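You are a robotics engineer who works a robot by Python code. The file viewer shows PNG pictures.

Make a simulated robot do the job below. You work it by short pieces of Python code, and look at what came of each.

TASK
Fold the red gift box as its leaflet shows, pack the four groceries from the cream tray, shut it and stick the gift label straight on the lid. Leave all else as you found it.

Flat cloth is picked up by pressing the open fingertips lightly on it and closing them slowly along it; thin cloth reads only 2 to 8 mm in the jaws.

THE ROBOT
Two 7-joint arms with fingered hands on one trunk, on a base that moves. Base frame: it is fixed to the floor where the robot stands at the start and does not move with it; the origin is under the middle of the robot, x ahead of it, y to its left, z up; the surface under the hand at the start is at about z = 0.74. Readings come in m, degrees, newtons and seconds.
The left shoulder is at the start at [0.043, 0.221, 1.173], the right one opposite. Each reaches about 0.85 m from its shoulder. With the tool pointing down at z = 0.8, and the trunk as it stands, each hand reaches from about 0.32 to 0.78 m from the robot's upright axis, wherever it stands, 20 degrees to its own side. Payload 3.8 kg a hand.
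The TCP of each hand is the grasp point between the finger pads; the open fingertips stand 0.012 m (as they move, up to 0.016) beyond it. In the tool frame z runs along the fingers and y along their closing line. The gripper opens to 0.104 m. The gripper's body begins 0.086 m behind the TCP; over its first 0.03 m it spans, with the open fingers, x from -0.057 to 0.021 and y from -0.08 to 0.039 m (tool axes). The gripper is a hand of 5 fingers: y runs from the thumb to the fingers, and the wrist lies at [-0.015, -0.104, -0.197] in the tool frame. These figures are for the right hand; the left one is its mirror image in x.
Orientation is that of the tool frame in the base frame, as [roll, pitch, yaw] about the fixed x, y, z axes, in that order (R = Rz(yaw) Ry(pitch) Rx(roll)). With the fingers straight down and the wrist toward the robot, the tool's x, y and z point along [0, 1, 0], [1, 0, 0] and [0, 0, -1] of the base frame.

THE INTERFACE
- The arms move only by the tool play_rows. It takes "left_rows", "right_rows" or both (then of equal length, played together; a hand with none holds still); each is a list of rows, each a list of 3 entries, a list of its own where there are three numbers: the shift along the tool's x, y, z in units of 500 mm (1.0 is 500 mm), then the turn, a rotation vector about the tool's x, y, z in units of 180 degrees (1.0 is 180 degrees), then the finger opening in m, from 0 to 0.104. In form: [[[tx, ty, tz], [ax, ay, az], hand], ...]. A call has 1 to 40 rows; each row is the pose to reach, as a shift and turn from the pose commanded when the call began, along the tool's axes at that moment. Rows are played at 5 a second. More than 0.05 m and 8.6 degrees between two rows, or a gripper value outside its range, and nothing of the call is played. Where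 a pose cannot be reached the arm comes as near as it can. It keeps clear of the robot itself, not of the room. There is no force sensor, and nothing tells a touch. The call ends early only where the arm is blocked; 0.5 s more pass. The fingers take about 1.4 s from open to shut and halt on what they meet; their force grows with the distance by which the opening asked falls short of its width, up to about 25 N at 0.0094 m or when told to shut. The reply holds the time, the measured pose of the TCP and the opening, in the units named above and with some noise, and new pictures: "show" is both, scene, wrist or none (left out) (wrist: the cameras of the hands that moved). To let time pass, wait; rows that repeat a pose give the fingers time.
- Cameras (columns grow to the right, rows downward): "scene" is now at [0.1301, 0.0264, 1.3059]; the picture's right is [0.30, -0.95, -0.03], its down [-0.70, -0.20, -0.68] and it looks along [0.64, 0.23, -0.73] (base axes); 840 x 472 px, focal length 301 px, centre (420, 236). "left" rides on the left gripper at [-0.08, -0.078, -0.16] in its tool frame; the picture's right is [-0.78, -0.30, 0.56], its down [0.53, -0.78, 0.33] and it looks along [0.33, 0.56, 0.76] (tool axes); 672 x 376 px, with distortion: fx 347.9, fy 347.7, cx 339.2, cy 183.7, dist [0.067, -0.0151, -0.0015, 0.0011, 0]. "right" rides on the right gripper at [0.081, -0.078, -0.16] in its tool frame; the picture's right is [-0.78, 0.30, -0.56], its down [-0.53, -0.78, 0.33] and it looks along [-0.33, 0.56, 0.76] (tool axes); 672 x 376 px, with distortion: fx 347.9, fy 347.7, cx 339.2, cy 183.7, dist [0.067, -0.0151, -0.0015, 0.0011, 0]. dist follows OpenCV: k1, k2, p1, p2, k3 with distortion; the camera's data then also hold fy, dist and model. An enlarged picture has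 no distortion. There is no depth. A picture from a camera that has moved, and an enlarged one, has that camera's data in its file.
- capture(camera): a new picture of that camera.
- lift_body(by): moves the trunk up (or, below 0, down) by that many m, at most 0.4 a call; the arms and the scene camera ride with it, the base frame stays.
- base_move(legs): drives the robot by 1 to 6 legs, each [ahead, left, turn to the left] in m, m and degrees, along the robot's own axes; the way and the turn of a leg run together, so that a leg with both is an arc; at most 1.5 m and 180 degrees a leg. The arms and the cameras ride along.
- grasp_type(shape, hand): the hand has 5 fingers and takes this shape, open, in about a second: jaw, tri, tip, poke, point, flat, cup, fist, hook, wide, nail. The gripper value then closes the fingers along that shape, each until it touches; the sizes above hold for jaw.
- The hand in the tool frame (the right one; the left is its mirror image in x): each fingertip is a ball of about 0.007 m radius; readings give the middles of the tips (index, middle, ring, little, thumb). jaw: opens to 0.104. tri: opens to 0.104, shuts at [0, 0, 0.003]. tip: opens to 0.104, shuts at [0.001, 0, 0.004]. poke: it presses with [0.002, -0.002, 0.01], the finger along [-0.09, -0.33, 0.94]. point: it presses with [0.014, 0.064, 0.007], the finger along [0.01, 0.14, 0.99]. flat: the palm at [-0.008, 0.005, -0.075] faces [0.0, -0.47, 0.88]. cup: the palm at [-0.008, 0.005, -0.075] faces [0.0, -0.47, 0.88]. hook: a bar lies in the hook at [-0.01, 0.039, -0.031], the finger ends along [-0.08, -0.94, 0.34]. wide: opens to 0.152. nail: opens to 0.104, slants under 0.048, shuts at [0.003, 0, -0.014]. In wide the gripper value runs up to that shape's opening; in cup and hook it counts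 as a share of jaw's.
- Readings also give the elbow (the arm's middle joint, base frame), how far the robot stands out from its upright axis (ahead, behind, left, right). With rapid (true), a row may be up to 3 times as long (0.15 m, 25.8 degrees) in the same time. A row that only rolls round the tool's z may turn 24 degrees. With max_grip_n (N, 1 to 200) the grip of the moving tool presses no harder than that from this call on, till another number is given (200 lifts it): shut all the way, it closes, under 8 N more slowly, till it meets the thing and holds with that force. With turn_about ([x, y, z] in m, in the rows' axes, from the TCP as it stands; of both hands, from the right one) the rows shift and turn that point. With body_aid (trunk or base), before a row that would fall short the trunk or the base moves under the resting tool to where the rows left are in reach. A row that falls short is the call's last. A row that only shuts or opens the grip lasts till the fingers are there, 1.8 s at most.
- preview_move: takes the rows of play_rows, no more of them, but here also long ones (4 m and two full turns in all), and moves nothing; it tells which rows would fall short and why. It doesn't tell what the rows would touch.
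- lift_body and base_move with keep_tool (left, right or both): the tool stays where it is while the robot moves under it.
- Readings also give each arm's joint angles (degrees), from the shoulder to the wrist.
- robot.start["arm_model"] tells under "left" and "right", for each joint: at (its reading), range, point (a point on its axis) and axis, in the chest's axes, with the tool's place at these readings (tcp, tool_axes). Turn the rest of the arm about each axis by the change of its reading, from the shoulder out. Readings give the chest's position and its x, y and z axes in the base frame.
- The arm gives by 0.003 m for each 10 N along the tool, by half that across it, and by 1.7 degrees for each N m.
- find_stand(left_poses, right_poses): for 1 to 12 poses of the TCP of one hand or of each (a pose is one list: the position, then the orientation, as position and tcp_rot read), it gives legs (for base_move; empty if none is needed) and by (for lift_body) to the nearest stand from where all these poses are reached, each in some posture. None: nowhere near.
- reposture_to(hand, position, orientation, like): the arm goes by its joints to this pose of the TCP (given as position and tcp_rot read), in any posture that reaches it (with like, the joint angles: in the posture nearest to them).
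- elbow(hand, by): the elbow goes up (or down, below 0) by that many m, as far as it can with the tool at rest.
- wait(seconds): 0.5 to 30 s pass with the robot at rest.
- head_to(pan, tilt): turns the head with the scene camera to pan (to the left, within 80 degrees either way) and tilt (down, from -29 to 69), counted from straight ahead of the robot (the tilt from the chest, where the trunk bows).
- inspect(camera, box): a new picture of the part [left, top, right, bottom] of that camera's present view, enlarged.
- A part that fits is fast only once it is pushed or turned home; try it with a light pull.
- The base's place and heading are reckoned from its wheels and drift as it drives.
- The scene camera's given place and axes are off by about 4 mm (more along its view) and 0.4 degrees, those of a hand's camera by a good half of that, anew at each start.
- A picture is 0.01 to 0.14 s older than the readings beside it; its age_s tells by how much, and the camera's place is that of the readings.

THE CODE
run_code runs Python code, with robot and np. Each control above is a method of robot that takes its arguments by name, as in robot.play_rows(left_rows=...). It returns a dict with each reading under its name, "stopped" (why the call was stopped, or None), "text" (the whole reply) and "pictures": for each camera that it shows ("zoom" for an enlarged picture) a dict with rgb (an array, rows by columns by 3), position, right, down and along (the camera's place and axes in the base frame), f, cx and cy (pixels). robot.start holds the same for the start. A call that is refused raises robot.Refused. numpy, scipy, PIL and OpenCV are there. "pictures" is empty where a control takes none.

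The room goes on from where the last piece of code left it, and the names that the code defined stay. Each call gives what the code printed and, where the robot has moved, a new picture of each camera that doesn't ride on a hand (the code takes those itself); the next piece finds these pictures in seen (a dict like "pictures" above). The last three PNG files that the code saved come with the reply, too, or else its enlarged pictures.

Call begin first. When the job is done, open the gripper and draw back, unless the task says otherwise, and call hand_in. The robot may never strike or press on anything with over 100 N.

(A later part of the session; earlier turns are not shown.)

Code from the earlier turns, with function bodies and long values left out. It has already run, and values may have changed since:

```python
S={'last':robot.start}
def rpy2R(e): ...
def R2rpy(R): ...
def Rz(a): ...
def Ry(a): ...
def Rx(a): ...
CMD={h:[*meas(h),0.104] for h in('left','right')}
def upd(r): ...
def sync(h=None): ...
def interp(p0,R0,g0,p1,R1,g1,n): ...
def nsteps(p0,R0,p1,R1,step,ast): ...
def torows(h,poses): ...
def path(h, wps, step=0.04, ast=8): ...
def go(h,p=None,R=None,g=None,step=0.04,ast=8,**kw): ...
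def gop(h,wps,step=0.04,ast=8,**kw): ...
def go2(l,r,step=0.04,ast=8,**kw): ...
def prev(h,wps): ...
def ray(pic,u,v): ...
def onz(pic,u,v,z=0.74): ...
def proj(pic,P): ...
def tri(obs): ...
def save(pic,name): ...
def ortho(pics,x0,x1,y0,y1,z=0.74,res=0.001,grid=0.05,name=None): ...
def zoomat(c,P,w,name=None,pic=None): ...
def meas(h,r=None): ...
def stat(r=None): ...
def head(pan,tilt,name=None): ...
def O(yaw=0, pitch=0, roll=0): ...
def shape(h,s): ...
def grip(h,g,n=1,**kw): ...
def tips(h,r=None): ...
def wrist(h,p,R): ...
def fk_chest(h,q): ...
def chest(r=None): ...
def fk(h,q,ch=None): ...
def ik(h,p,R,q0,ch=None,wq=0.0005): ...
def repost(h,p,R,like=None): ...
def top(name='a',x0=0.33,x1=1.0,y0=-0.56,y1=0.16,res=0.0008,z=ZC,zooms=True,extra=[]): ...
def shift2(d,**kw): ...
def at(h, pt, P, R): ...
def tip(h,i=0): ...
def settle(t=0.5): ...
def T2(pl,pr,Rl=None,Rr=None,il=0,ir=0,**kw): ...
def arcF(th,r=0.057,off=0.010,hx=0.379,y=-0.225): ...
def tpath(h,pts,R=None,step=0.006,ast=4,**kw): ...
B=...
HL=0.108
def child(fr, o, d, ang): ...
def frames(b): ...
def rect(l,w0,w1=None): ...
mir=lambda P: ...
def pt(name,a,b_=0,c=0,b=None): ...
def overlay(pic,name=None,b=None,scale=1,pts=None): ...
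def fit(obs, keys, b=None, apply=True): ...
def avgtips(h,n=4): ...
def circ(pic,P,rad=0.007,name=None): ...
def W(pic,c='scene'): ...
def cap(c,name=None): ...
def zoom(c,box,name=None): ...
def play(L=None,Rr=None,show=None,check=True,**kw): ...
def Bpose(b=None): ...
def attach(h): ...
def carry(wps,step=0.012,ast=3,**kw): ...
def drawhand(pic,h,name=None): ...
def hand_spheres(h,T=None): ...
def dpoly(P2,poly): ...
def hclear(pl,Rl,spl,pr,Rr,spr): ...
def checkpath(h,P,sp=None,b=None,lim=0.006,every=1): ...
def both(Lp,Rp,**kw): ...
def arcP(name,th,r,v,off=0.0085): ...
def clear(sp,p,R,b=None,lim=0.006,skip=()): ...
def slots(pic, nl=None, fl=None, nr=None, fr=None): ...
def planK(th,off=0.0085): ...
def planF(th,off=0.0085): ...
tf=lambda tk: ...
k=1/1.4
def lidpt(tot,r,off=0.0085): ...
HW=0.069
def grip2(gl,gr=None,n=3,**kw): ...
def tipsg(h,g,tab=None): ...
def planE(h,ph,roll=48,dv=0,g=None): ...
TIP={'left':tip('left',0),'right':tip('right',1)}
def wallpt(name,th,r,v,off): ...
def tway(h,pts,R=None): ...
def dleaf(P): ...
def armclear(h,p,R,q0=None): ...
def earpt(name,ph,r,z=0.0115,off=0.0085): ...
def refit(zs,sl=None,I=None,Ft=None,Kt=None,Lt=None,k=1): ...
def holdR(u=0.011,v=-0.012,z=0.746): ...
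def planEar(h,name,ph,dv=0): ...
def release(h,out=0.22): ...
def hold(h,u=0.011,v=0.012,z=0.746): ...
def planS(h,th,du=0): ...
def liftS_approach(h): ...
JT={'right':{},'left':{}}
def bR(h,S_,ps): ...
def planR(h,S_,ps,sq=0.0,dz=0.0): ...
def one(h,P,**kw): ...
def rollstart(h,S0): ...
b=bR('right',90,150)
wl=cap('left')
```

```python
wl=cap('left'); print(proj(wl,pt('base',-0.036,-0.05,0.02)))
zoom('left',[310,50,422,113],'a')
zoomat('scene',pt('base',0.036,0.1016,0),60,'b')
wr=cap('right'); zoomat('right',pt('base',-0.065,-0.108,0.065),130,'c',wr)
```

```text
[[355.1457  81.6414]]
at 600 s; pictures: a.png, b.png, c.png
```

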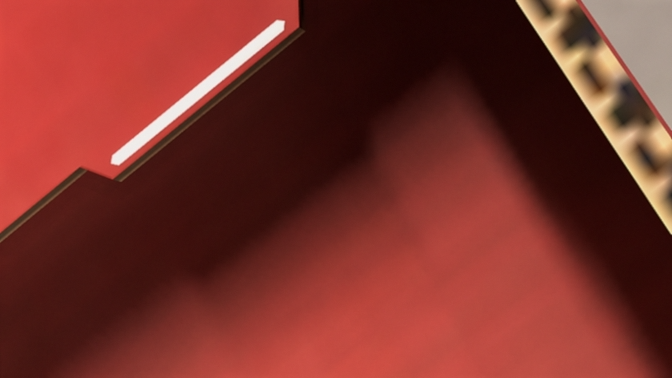

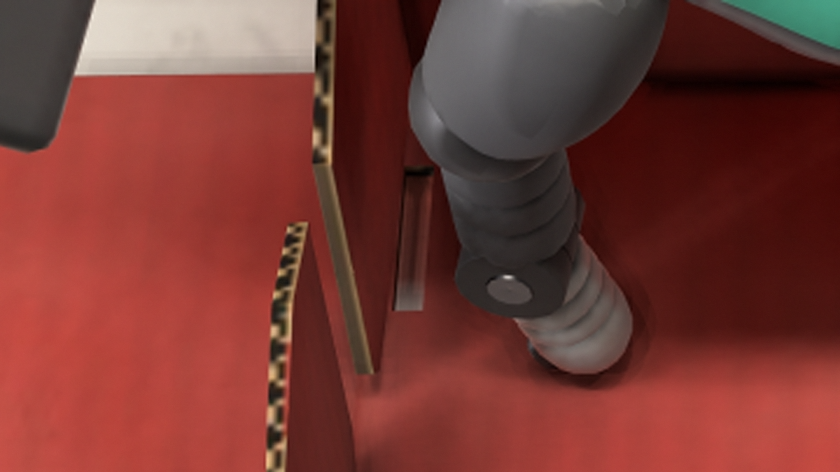

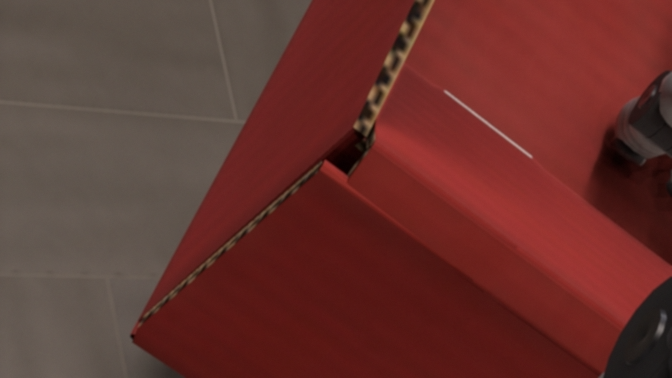

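```python
zs=zoomat('scene',[0.42,-0.27,0.80],220); b=bR('right',84,140)
r=fit([(zs,522*k,252*k,'IR',0.073,0.062),(zs,745*k,468*k,'SR',0.076,-0.07),(zs,692*k,172*k,'SR',0.076,0.07)],['SR','IR'],b=b,apply=False); b.update(r); B.update({x:b[x] for x in('SR','PR','IR')})
release('left',0.17); shape('left','point'); grip('left',0.0,3); settle(); sync(); TIP['left']=tip('left'); spL=hand_spheres('left')
def planR(h,S_,ps,sq=0.0,dz=0.0,u=0.012):
    s=1 if h=='left' else -1; n='L' if h=='left' else 'R'; b=bR(h,S_,ps)
    r=np.interp(ps,[0,90,150,180],[0.056,0.056,0.05,0.042])
    f=pt('I'+n,r,-s*u,-0.0085,b=b); c,Rb=Bpose(); fv=abs((Rb.T@(f-c))[1])
    gt=(HL+0.0085)-fv-0.0145
    g=np.interp(ps,[0,70,105],[0.1,0.1,gt]) if ps<105 else gt
    pit=np.interp(ps,[0,60,105],[12,8,0]) + np.interp(S_,[55,90],[12,0])
    R=Rb@O(-s*90,pit); T=tipsg(h,g,JT)
    return at(h,T[1],f+[0,0,dz],R),R,max(g-sq,0)
p,R,g=planR('right',90,118); w=[(p+[0,-0.008,0.05],R,g+0.018),(p+[0,-0.008,0],R,g+0.018)]
checkpath('right',path('right',w,0.01),sp=hand_spheres('right',tipsg('right',g+0.018,JT)),lim=0.003)
gop('right',w[:1],step=0.02); settle(); sync('right'); gop('right',w[1:],step=0.01)
one('right',[planR('right',90,ps,sq=np.interp(ps,[150,180],[0,0.003])) for ps in list(np.arange(120,181,2.5))+[180]*2]); settle(); stat(); print(tips('right')[[0,1,4]])
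B.update(SR=90,PR=90,IR=90)
zoomat('scene',pt('base',-0.06,-0.104,0.07),60,'a'); zoomat('right',pt('base',-0.065,-0.104,0.065),130,'b')
```

```text
{'SR': 83.9845, 'IR': 61.0805} resid mm [1.3 0.6 0.8]
point 0.0 [[-0.0136, 0.066, -0.0019], [0.0097, -0.0069, -0.0546], [0.0247, -0.0114, -0.0557], [0.0384, -0.0103, -0.0597], [-0.0174, 0.0342, -0.0263]]
left [ 0.3833 -0.0278  0.8577] [ -0.2   0.4 -88.7] g 0.0958 err mm [0.  0.1 0. ] ang 0.1 J [50.0, 46.8, -42.5, 96.2, 90.3, -79.6, -55.3] elb [0.11 0.23 1.01]
right [ 0.4191 -0.3041  0.7812] [ 0.1 -0.1 90.9] g 0.0114 err mm [0.7 0.4 0.6] ang 0.3 J [50.9, 33.4, -47.5, 79.1, 84.0, -75.4, -64.4] elb [ 0.14 -0.55  0.98]
t 622.1 stopped None chest [-0.09  -0.189  1.158]
[[ 0.4125 -0.293   0.7784]
 [ 0.4299 -0.292   0.7785]
 [ 0.4182 -0.3135  0.779 ]]
at 622 s; pictures: scene, a.png, b.png
```

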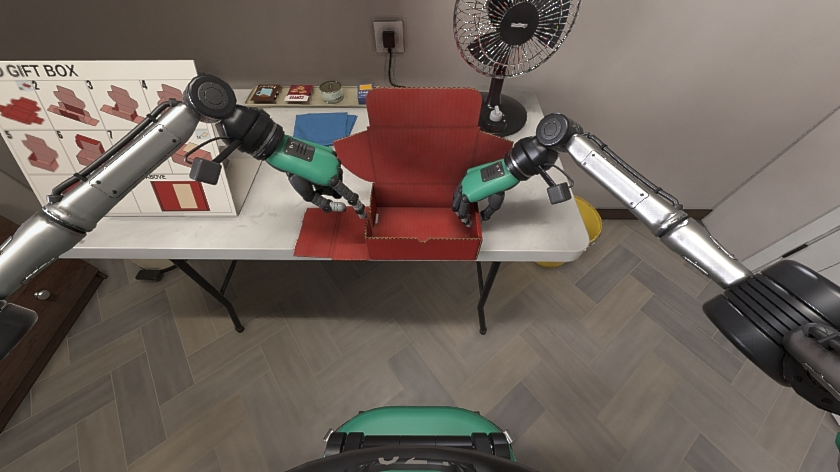

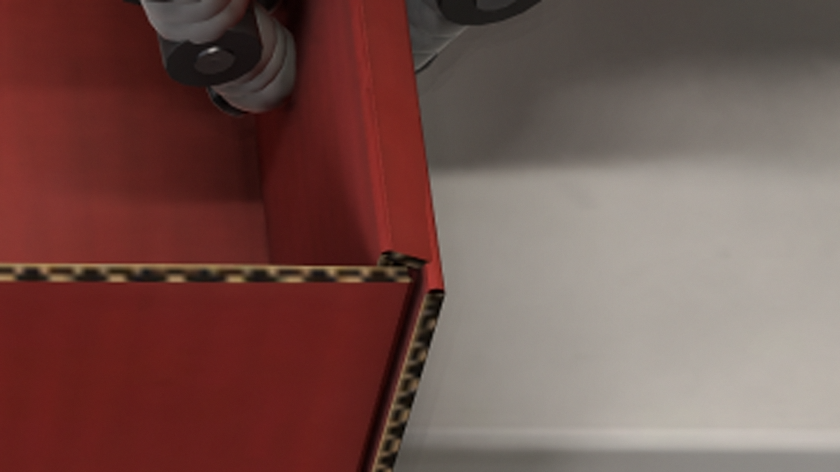

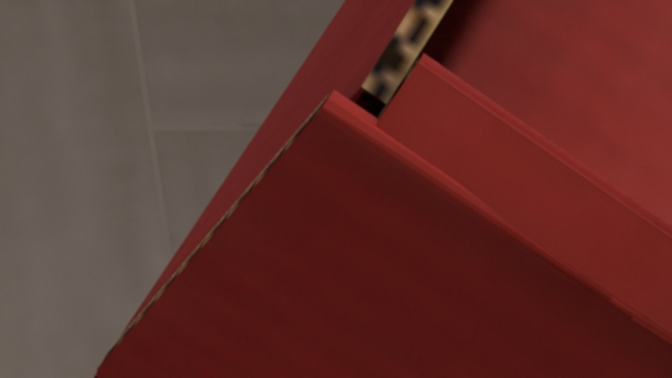

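```python
za=zoomat('scene',pt('base',-0.06,-0.104,0.07),60); print(onz(za,383,255,0.8215),onz(za,441,292,0.8185))
B['y']=float(meas('right')[0][1]+0.1045+0.0005)
R1=O(-55,-4); pP=pt('base',-0.036,-0.1025,0.086); print(pP)
w=tway('left',[(pP+[-0.02,0.12,0.04],R1),pP+[0,0.0,0.025]])
spR=hand_spheres('right'); checkpath('left',path('left',w,0.02),lim=0.005); e=at('left',TIP['left'],pP-[0,0,0.006],R1); print(hclear(e,R1,spL,*meas('right'),spR),clear(spL,e,R1))
gop('left',w,step=0.02); settle(); sync('left'); TIP['left']=tip('left')
tpath('left',[pP+[0,0,0.008]],step=0.006); zoomat('scene',pt('base',-0.05,-0.104,0.08),80,'a'); zoomat('left',pt('base',-0.036,-0.1,0.04),300,'b')
```

```text
[ 0.3488 -0.297   0.8215] [ 0.3449 -0.3047  0.8185]
[ 0.3809 -0.3023  0.828 ]
(9, 'middle', 'index') ['FR:indexTip 3', 'SR:indexTip -1', 'PR:indexTip -4', 'IR:indexTip -3']
at 627 s; pictures: scene, a.png, b.png
```

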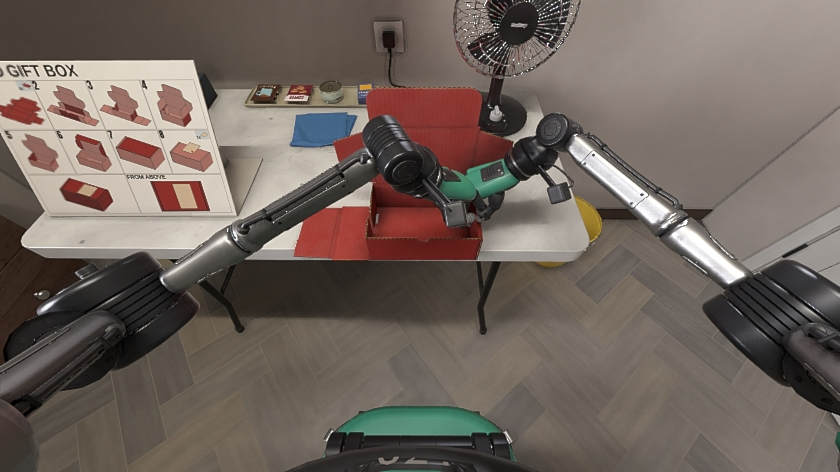

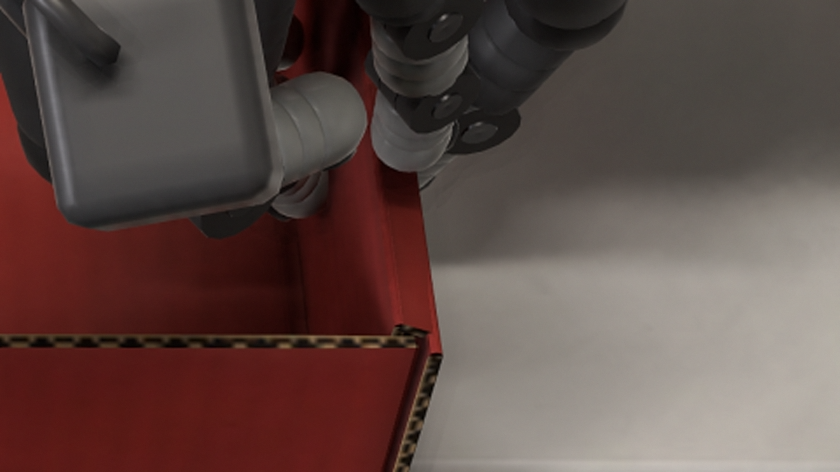

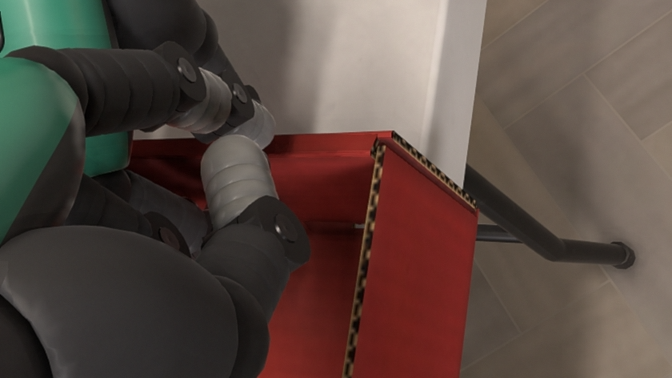

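```python
pP=pP+[0,0.003,0]
tpath('left',[pP+[0,0,0.008]])
for dz in(0.002,-0.001,-0.004,-0.007,-0.010):
    tpath('left',[pP+[0,0,dz]],step=0.003); settle()
    print(dz,np.round((meas('left')[0]-CMD['left'][0])*1000,1),tips('left')[0],np.round((meas('right')[0]-CMD['right'][0])*1000,1),S['last']['right_grip_width'])
zoomat('scene',pt('base',-0.05,-0.104,0.08),80,'a'); zoomat('left',pt('base',-0.036,-0.1,0.04),300,'b')
```

```text
0.002 [-0.6 -0.2 -1.1] [ 0.3804 -0.2996  0.8289] [0.7 0.4 0.9] 0.0095
-0.001 [-0.7 -0.2 -0.4] [ 0.3803 -0.2995  0.8266] [0.7 0.4 1. ] 0.0095
-0.004 [-0.  -2.1  2.6] [ 0.381  -0.3003  0.827 ] [0.6 0.5 1. ] 0.0094
-0.007 [-0.  -1.   3.7] [ 0.3822 -0.2998  0.8253] [0.5 0.5 1. ] 0.0094
-0.01 [-1.9 -2.4  4.9] [ 0.3794 -0.3023  0.8247] [-0.5  0.7  0.2] 0.0088
at 633 s; pictures: scene, a.png, b.png
```

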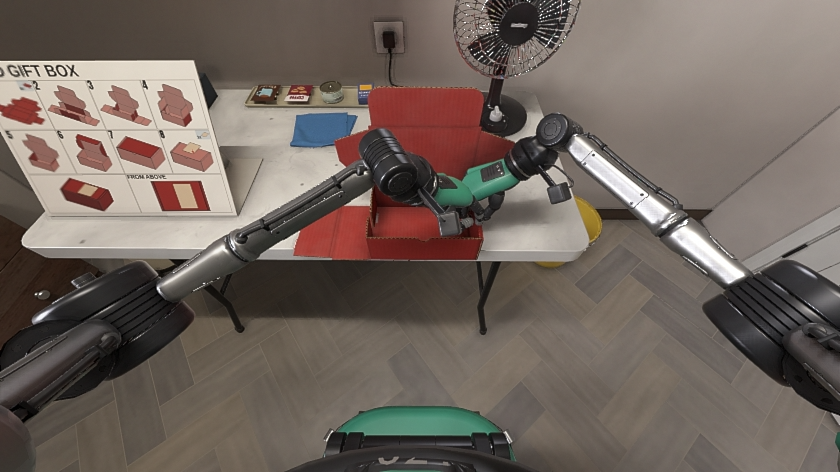

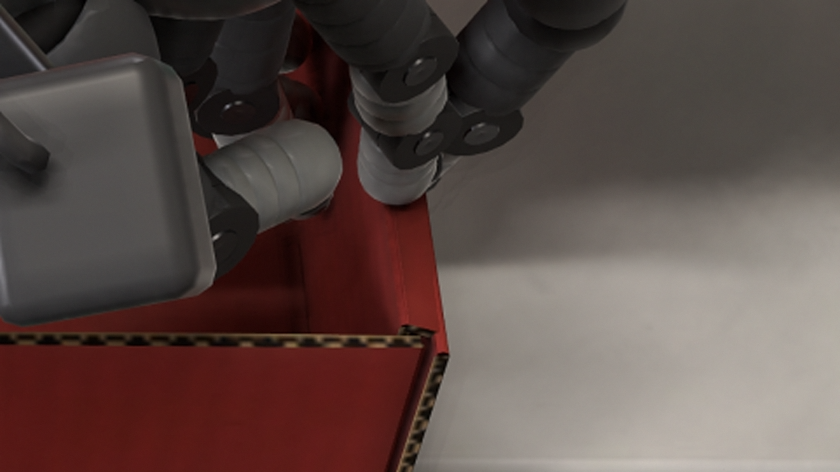

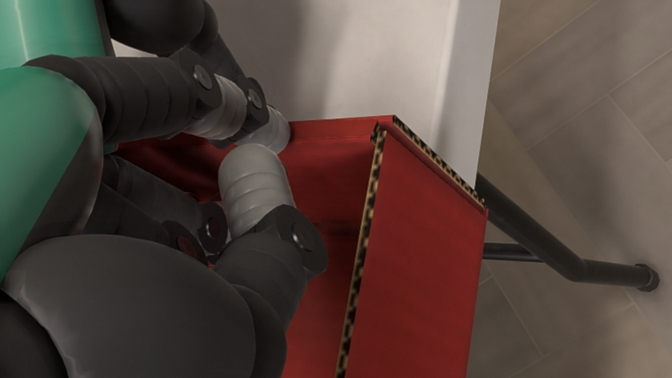

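```python
tpath('left',[pP+[0,0.001,-0.014]],step=0.003); settle(); print(np.round((meas('left')[0]-CMD['left'][0])*1000,1),tips('left')[0])
zoomat('left',pt('base',-0.036,-0.1,0.005),120,'a')
for g in(0.014,0.02,0.03): grip('right',g,2)
settle(); print(tips('right')[[0,1,4]])
zoomat('left',pt('base',-0.036,-0.1,0.005),120,'b'); zoomat('scene',pt('base',-0.03,-0.104,0.06),80,'c')
```

```text
[ 0.5 -2.5  7.8] [ 0.3818 -0.3014  0.825 ]
[[ 0.4114 -0.283   0.7756]
 [ 0.4279 -0.2827  0.7758]
 [ 0.418  -0.3267  0.777 ]]
at 639 s; pictures: scene, a.png, b.png, c.png
```

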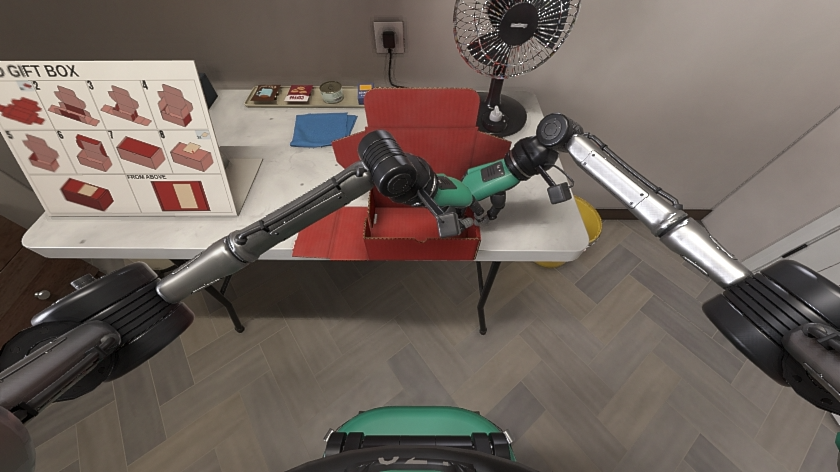

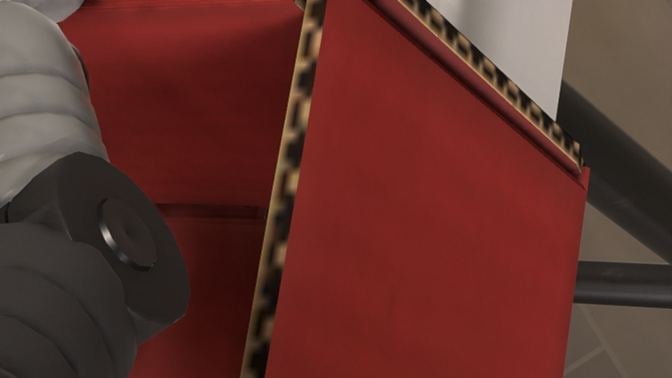

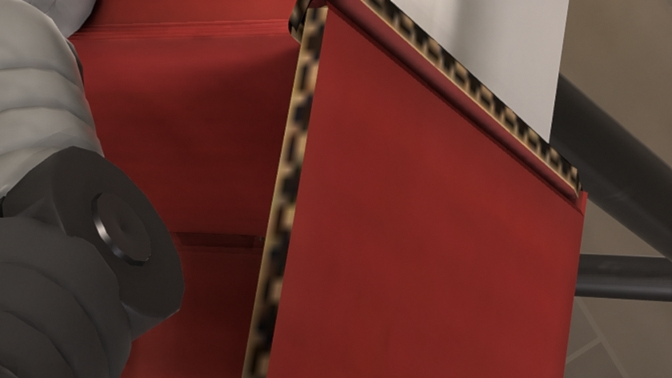

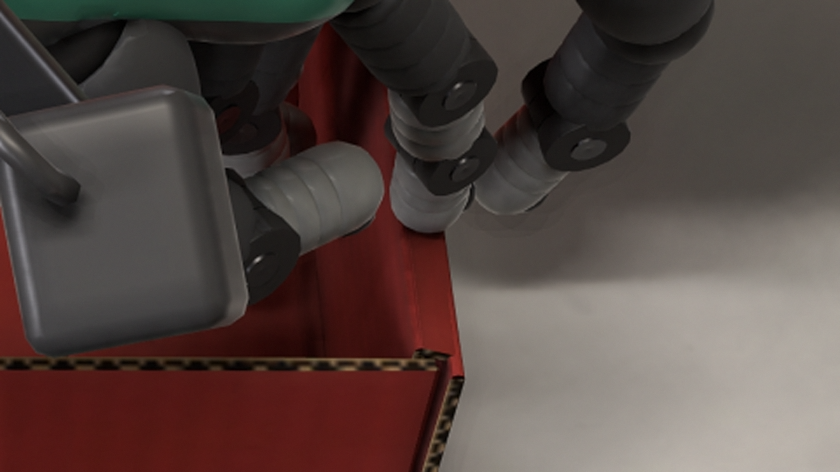

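```python
tpath('left',[pP+[0,0.001,0.02]],step=0.004); settle(1.5); print(tips('right')[[0,1,4]])
zoomat('left',pt('base',-0.036,-0.1,0.005),120,'b'); zoomat('scene',pt('base',-0.03,-0.104,0.06),80,'c')
```

```text
[[ 0.4123 -0.2826  0.7761]
 [ 0.4288 -0.2823  0.7763]
 [ 0.4189 -0.3263  0.7775]]
at 643 s; pictures: scene, b.png, c.png
```

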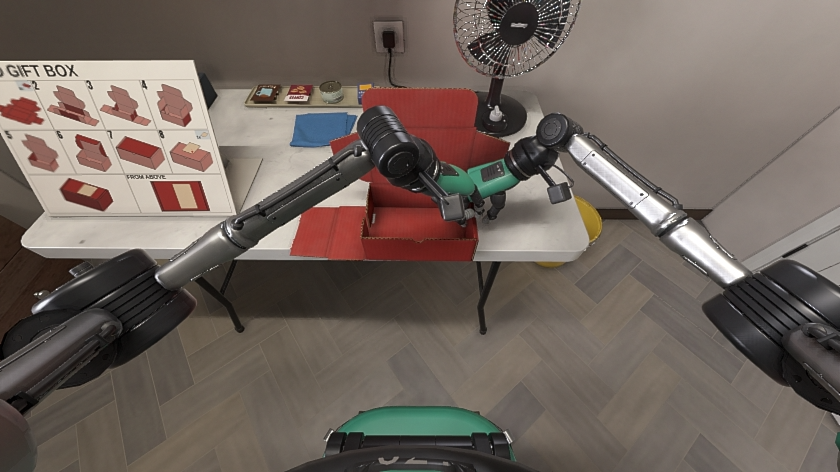

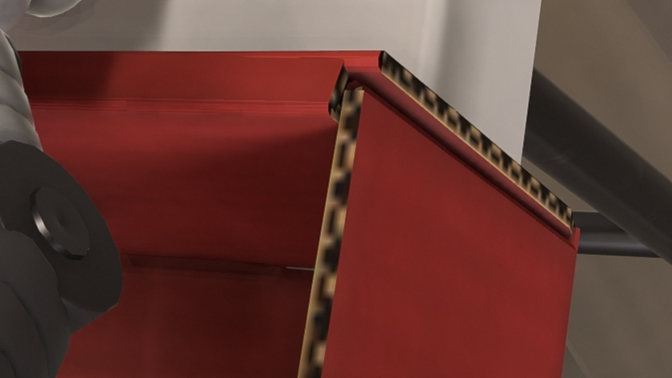

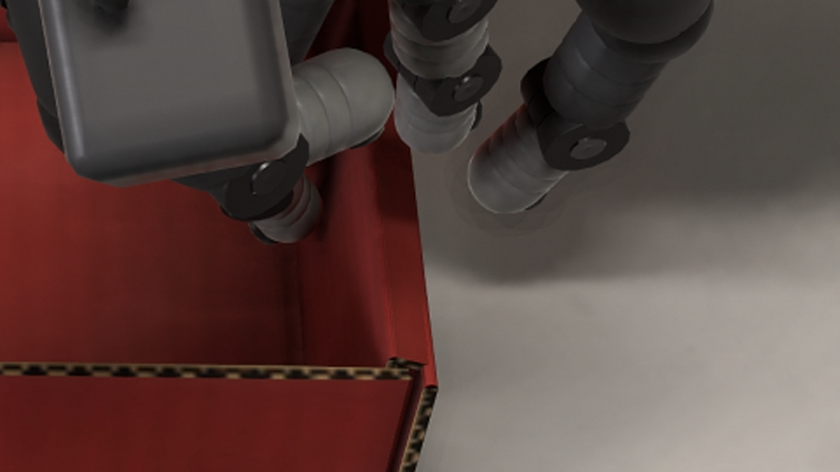

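```python
tpath('left',[pt('base',-0.05,0.04,0.14)],step=0.025)
go('right',CMD['right'][0]+[0,0.010,0.002],step=0.004); settle(1)
zoomat('scene',pt('base',-0.0,-0.095,0.04),110,'a')
go('right',CMD['right'][0]+[0,0,0.08],step=0.015); go('right',CMD['right'][0]+[-0.03,-0.12,0.0],step=0.025); settle(2)
zs=zoomat('scene',[0.42,-0.19,0.80],330); save(zs,'b'); wl=cap('left'); zoomat('left',pt('base',0,-0.095,0.02),260,'c',wl)
```

```text
at 652 s; pictures: scene, a.png, b.png, c.png
```

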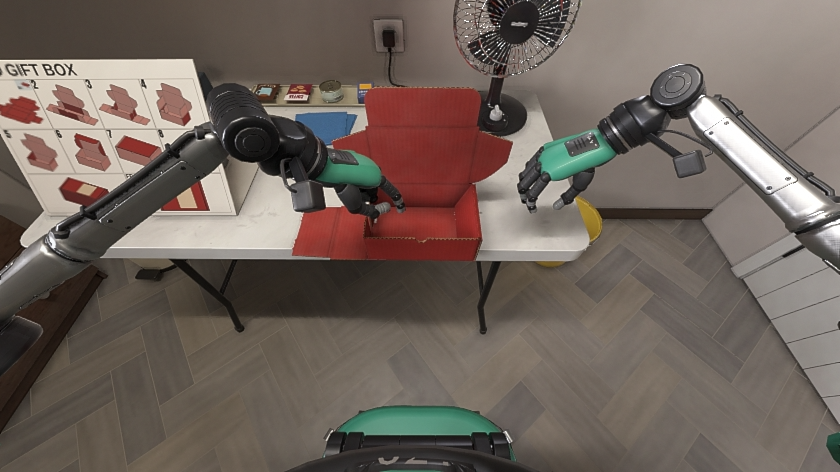

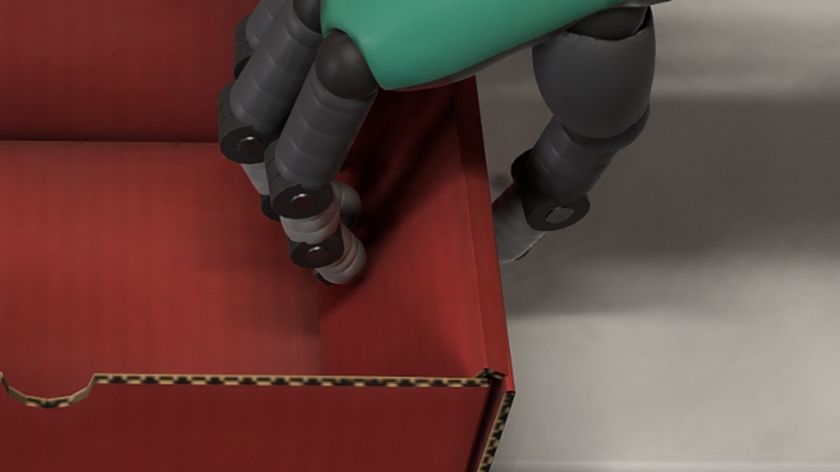

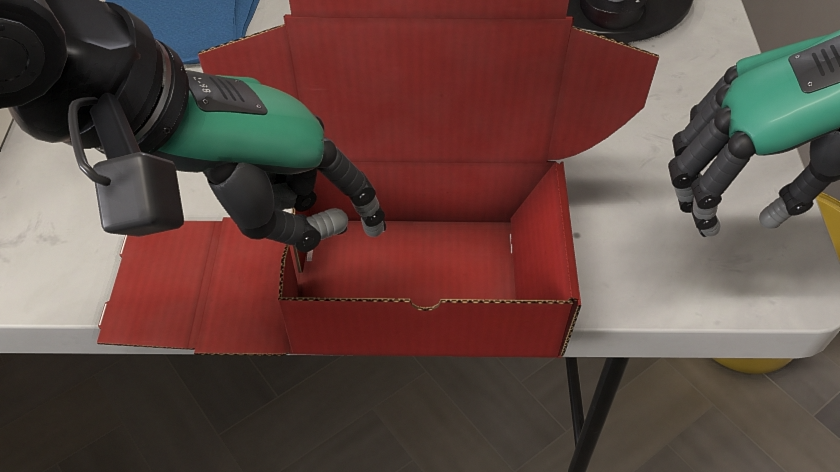

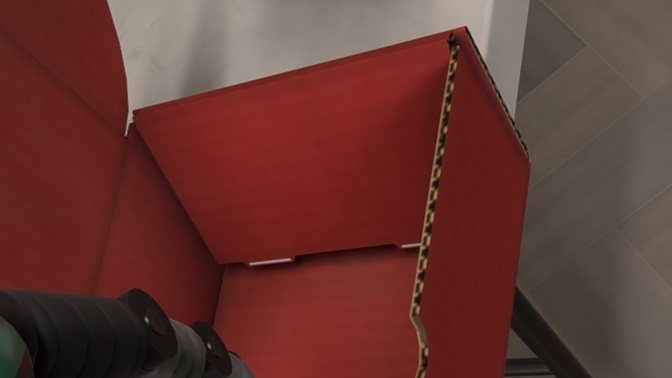

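```python
zs=zoomat('scene',[0.42,-0.19,0.80],330)
fit([(zs,98,344,'IL',0.073,0.062),(zs,127,222,'IL',0.073,-0.062),(zs,194,353,'SL',0.076,0.07),(zs,563,357,'base',-HW,-HL),(zs,290,355,'base',-HW,HL)],['x','y','yaw'])
B.update(SR=88,PR=75,IR=85)
p,R,g=planR('right',90,150,u=0.0); w=[(p+[0,-0.003,0.06],R,g+0.012),(p+[0,-0.003,0],R,g+0.012)]
checkpath('right',path('right',w,0.01),sp=hand_spheres('right',tipsg('right',g+0.012,JT)),lim=0.002); print(hclear(*meas('left'),spL,*planR('right',90,150,u=0.0)[:2],spR))
gop('right',w[:1],step=0.02); settle(); sync('right'); gop('right',w[1:],step=0.01)
ims=[]
def tabview(): return zoomat('left',pt('base',0.005,-0.098,0.008),130)['rgb']
for ps in(160,168,174,180):
    one('right',[planR('right',90,ps,sq=np.interp(ps,[150,180],[0,0.004]),u=0.0)]*3); ims.append(tabview()); print(ps,S['last']['right_grip_width'],tips('right')[[0,4],1])
save(np.vstack([np.hstack(ims[:2]),np.hstack(ims[2:])]),'a'); stat()
```

```text
{'x': 0.4153, 'y': -0.1925, 'yaw': -0.5884} resid mm [0.4 4.9 0.7 3.4 1.3]
(85, 'index', 'index')
160 0.0272 [-0.2731 -0.3064]
168 0.0122 [-0.2808 -0.3037]
174 0.0065 [-0.2831 -0.3046]
180 0.0051 [-0.2881 -0.3101]
left [ 0.3378 -0.1024  0.887 ] [ -0.    4.1 -55.1] g 0.0001 err mm [-1.7 -2.2  1.1] ang 0.2 J [47.7, 46.9, -45.4, 121.1, 62.6, -75.4, 1.6] elb [0.1  0.23 1.  ]
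right [ 0.4037 -0.2976  0.7812] [ 0.2 -0.1 89.5] g 0.0051 err mm [0.1 0.1 0.6] ang 0.2 J [49.0, 35.5, -47.6, 84.5, 83.2, -73.8, -60.0] elb [ 0.13 -0.56  0.97]
t 660.6 stopped None chest [-0.089 -0.188  1.158]
at 661 s; pictures: scene, a.png
```

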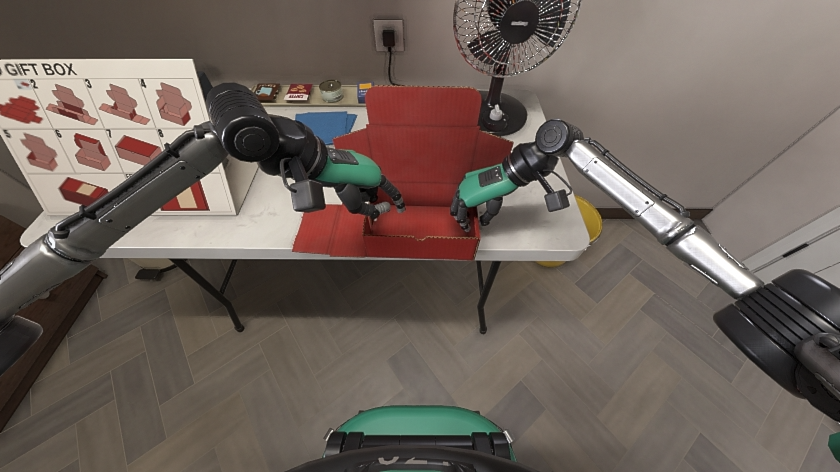

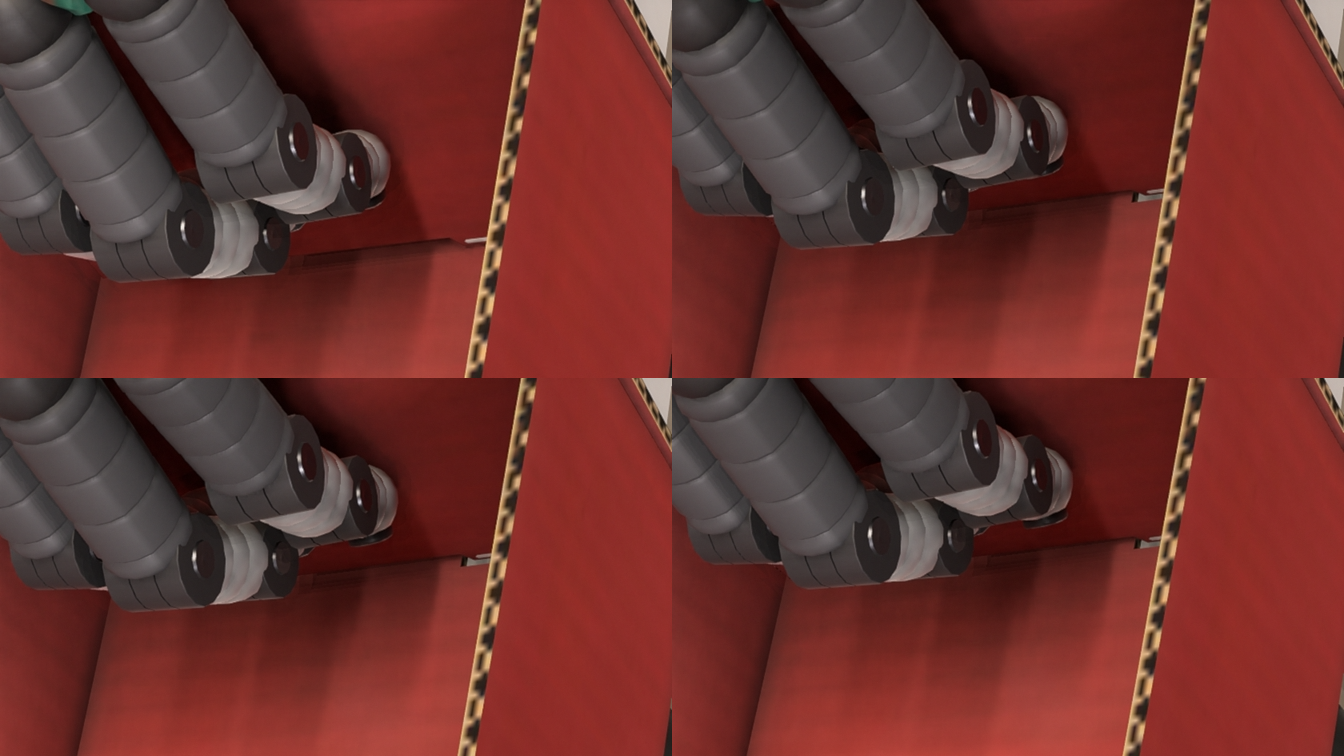

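```python
R1=O(-90,10); go('left',pt('base',0.0,0.05,0.105),R1,step=0.02); print(clear(spL,*meas('left'),lim=0.01))
settle(25)
wl=cap('left'); save(wl,'b')
def tabview(): return zoomat('left',pt('base',-0.025,-0.1,0.003),112)['rgb']
ims=[tabview()]
for g in(0.011,0.016,0.024):
    grip('right',g,3); settle(1); ims.append(tabview()); print(g,S['last']['right_grip_width'],tips('right')[[0,4],1])
save(np.vstack([np.hstack(ims[:2]),np.hstack(ims[2:])]),'a')
```

```text
[]
0.011 0.0111 [-0.2855 -0.3134]
0.016 0.0141 [-0.2836 -0.3138]
0.024 0.0248 [-0.2793 -0.3181]
at 694 s; pictures: scene, b.png, a.png
```

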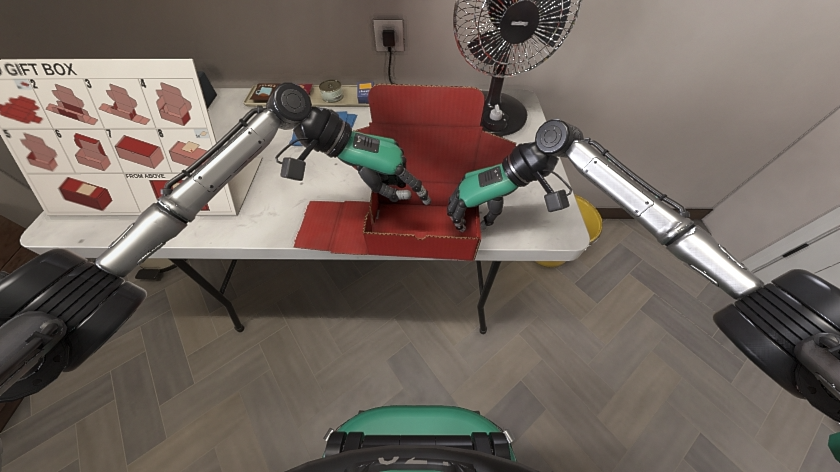

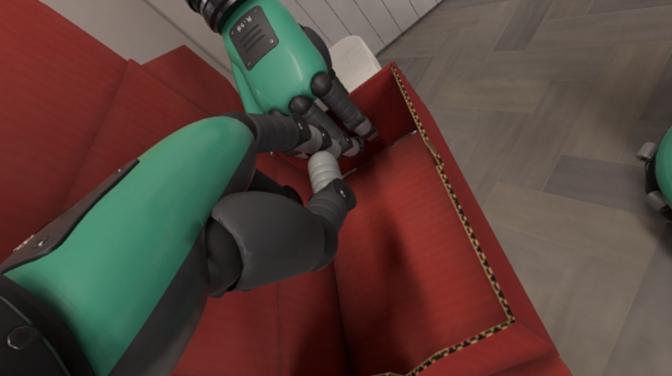

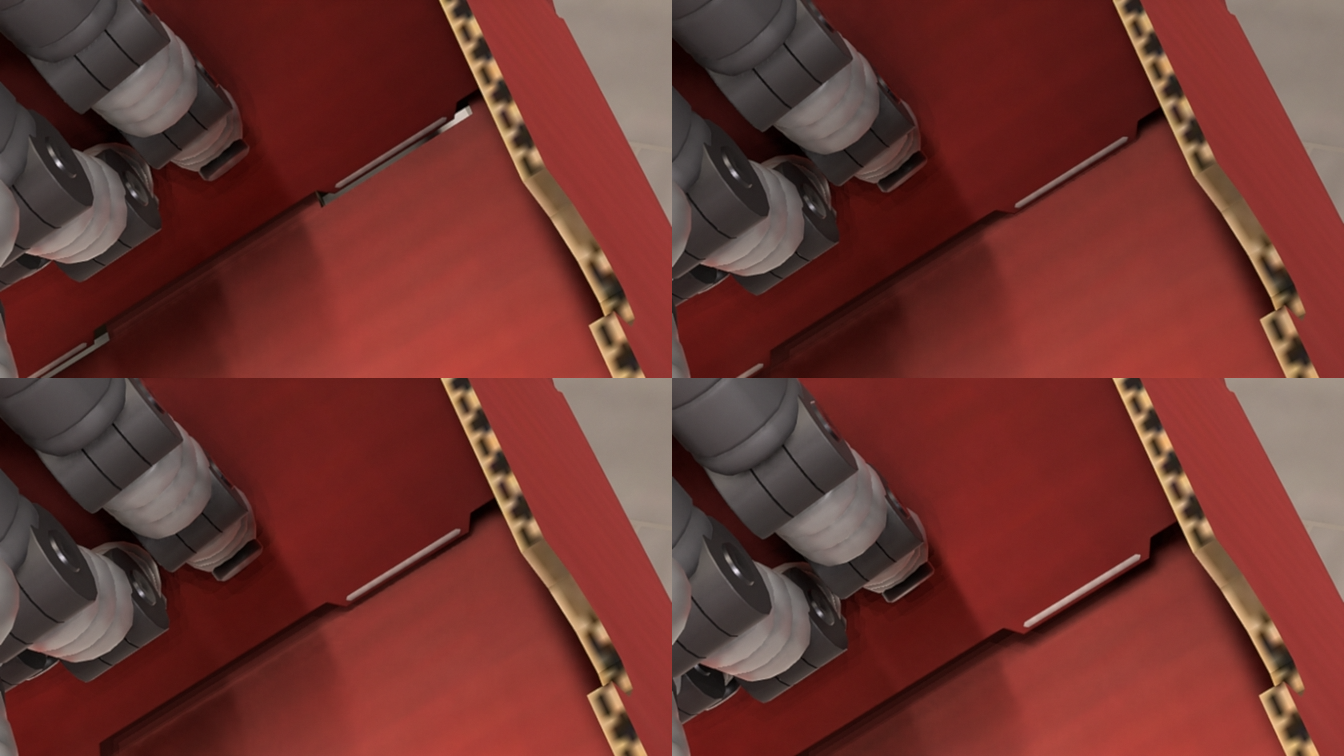

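```python
grip('right',0.016,2); grip('right',0.008,3); settle()
go('left',CMD['left'][0]+[-0.03,0.0,0.03],step=0.02)
zs=zoomat('scene',[0.42,-0.22,0.80],260); save(zs,'a'); print(meas('right')[0],S['last']['right_grip_width'])
```

```text
[ 0.4043 -0.2981  0.7806] 0.0097
at 697 s; pictures: scene, a.png
```

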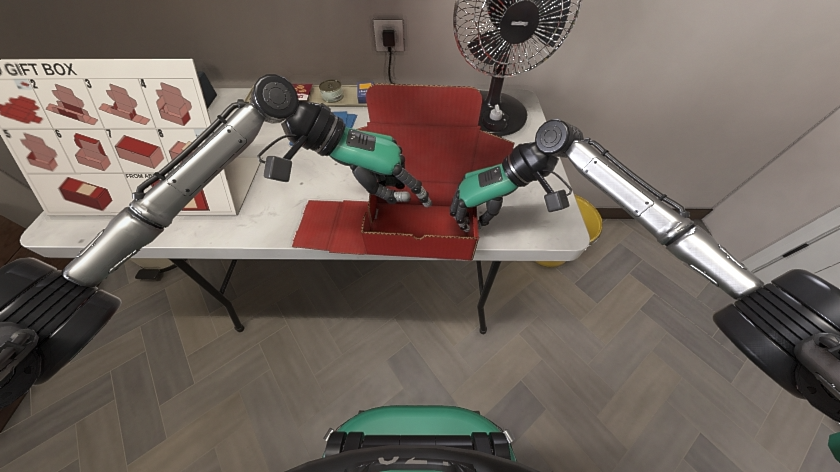

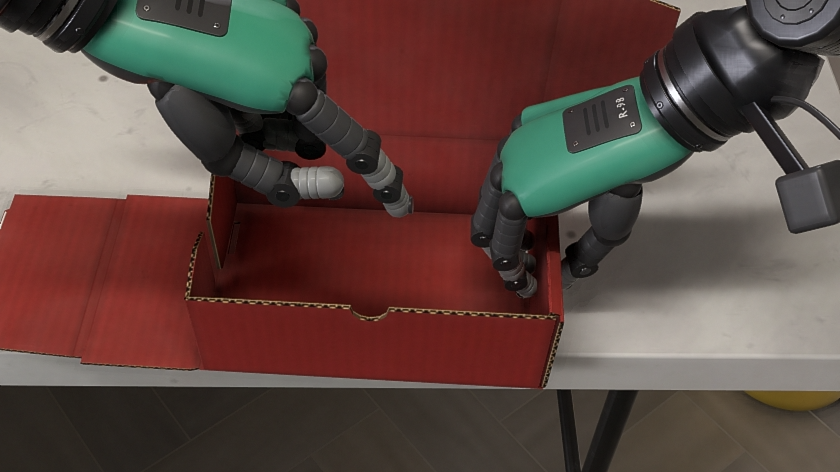

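```python
grip('right',0.004,3); sync('right'); CMD['right'][2]=0.004
go('right',CMD['right'][0]+[0.02,0,0.001],Rz(3)@CMD['right'][1],step=0.005); go('right',CMD['right'][0]+[0,0,-0.001]); grip('right',0.008,3); settle()
zs=zoomat('scene',[0.43,-0.20,0.80],300); save(zs,'a'); stat()
```

```text
left [ 0.3839 -0.143   0.8763] [  0.  -10.1 -90. ] g 0.0001 err mm [-2.  -0.5 -0.7] ang 0.1 J [51.1, 35.0, -43.9, 95.5, 89.3, -73.9, -50.3] elb [0.14 0.18 0.98]
right [ 0.4236 -0.2978  0.7806] [ 0.1 -0.1 92.2] g 0.0091 err mm [-0.8  0.3  0.1] ang 0.3 J [52.3, 31.9, -47.9, 77.1, 84.2, -76.2, -65.5] elb [ 0.15 -0.55  0.98]
t 701.9 stopped None chest [-0.089 -0.188  1.158]
at 702 s; pictures: scene, a.png
```

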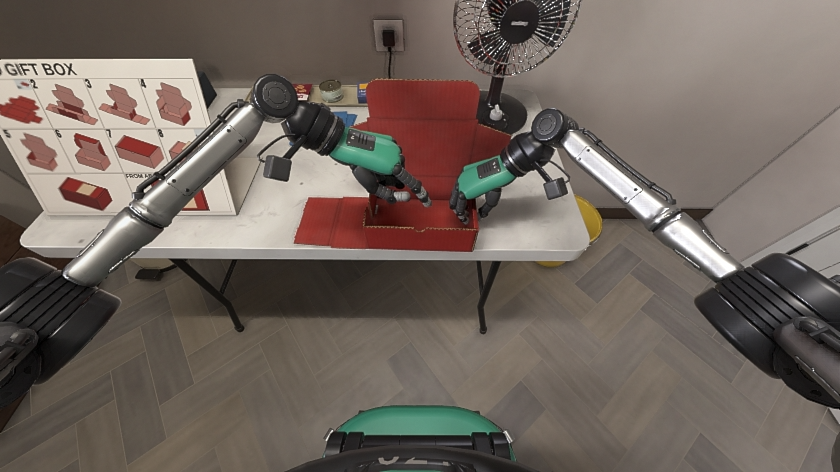

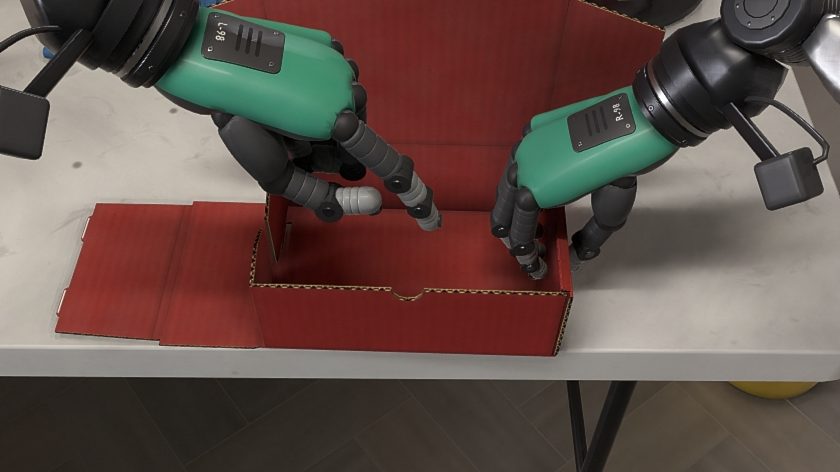

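```python
fit([(zs,55,332,'IL',0.073,0.062),(zs,96,204,'IL',0.073,-0.062),(zs,159,344,'SL',0.076,0.07),(zs,556,355,'base',-HW,-HL)],['x','y','yaw'])
B.update(SR=90,PR=80,IR=100)
print(onz(zs,560,291,0.821),onz(zs,573,296,0.8185),pt('base',-0.066,-0.1,0.079))
R1=O(-55,-6); pP=pt('base',-0.047,-0.1015,0.086); print(pP)
w=tway('left',[(pP+[-0.02,0.09,0.04],R1),pP+[0,0.0,0.025]])
spR=hand_spheres('right'); checkpath('left',path('left',w,0.02),lim=0.005); e=at('left',TIP['left'],pP-[0,0,0.006],R1); print(hclear(e,R1,spL,*meas('right'),spR))
gop('left',w,step=0.02); settle(); sync('left'); TIP['left']=tip('left')
tpath('left',[pP+[0,0,0.006]],step=0.006); zoomat('scene',pt('base',-0.05,-0.104,0.08),80,'a')
for dz in(0.0,-0.004,-0.008,-0.012):
    tpath('left',[pP+[0,0,dz]],step=0.003); settle()
    print(dz,np.round((meas('left')[0]-CMD['left'][0])*1000,1),tips('left')[0],np.round((meas('right')[0]-CMD['right'][0])*1000,1),S['last']['right_grip_width'])
zoomat('scene',pt('base',-0.05,-0.104,0.08),80,'b'); zoomat('left',pt('base',-0.036,-0.1,0.03),200,'c')
```

```text
{'x': 0.4385, 'y': -0.1917, 'yaw': -2.1417} resid mm [1.2 2.1 0.8 2.2]
[ 0.3671 -0.2907  0.821 ] [ 0.3648 -0.2995  0.8185] [ 0.3688 -0.2892  0.821 ]
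[ 0.3877 -0.2914  0.828 ]
(8, 'middle', 'index')
0.0 [0.5 1.6 0.3] [ 0.3882 -0.2897  0.8283] [-0.9  0.4  0.2] 0.008
-0.004 [ 0.9  1.2 -0.2] [ 0.3883 -0.2898  0.8253] [-1.1  0.2  0.3] 0.0077
-0.008 [0.1 1.6 4.7] [ 0.3877 -0.291   0.8265] [-1.4  0.   0.2] 0.0088
-0.012 [-0.1 -0.3  5.5] [ 0.388  -0.2913  0.8259] [-1.  -0.4  1. ] 0.0092
at 712 s; pictures: scene, a.png, b.png, c.png
```

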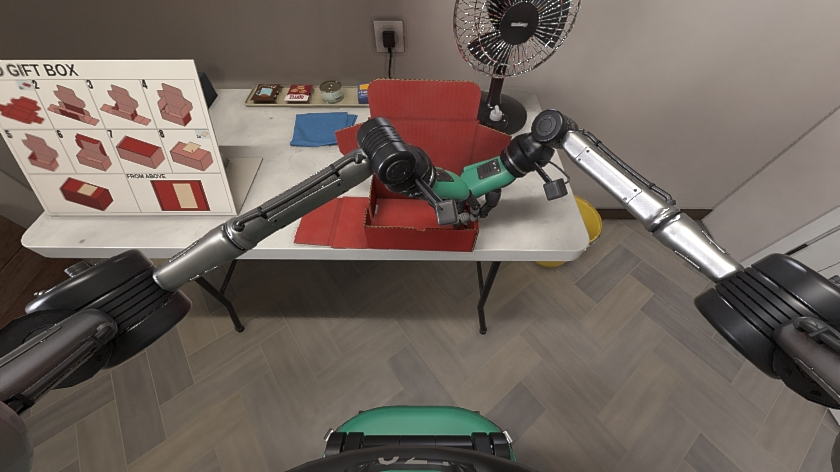

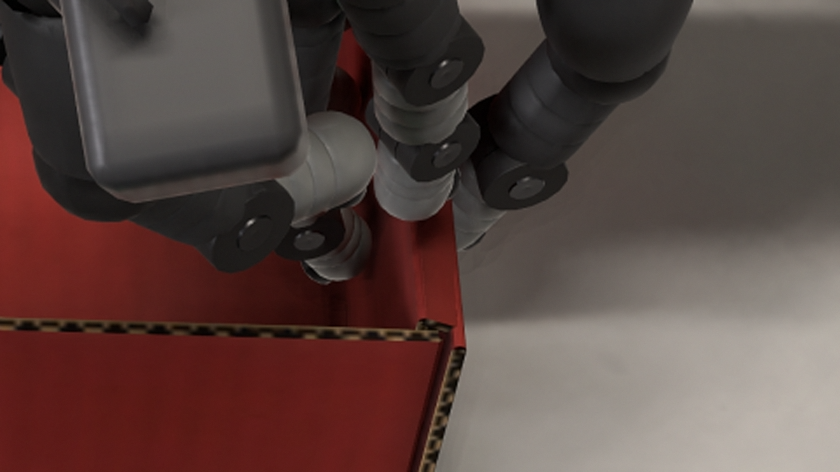

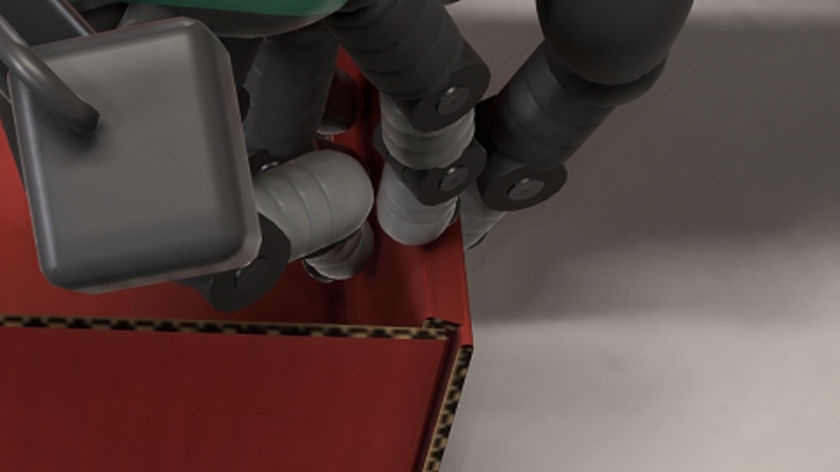

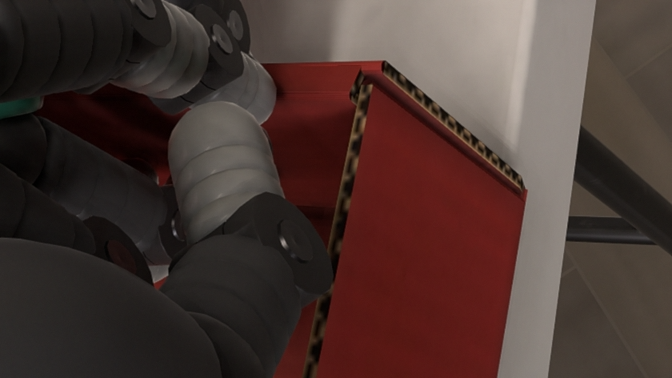

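```python
tpath('left',[pP+[0,0,-0.014]],step=0.003)
settle(30); settle(30); print(np.round((meas('left')[0]-CMD['left'][0])*1000,1),tips('left')[0])
zoomat('scene',pt('base',-0.05,-0.104,0.08),80,'b')
tpath('left',[pP+[0,0,0.025]],step=0.005)
zoomat('scene',pt('base',-0.05,-0.104,0.08),80,'c')
gop('left',tway('left',[pP+[-0.01,0.08,0.04]])+[(pt('base',0.0,0.05,0.105),O(-92,10))],step=0.02)
ims=[tabview()]
for g in(0.012,0.017,0.026):
    grip('right',g,3); settle(1); ims.append(tabview()); print(g,S['last']['right_grip_width'],tips('right')[[0,4],1])
save(np.vstack([np.hstack(ims[:2]),np.hstack(ims[2:])]),'a')
```

```text
[ 2.1 -1.4  7.8] [ 0.3889 -0.2935  0.8259]
0.012 0.0106 [-0.2841 -0.3103]
0.017 0.0145 [-0.2808 -0.3127]
0.026 0.0234 [-0.2775 -0.3182]
at 784 s; pictures: scene, b.png, c.png, a.png
```

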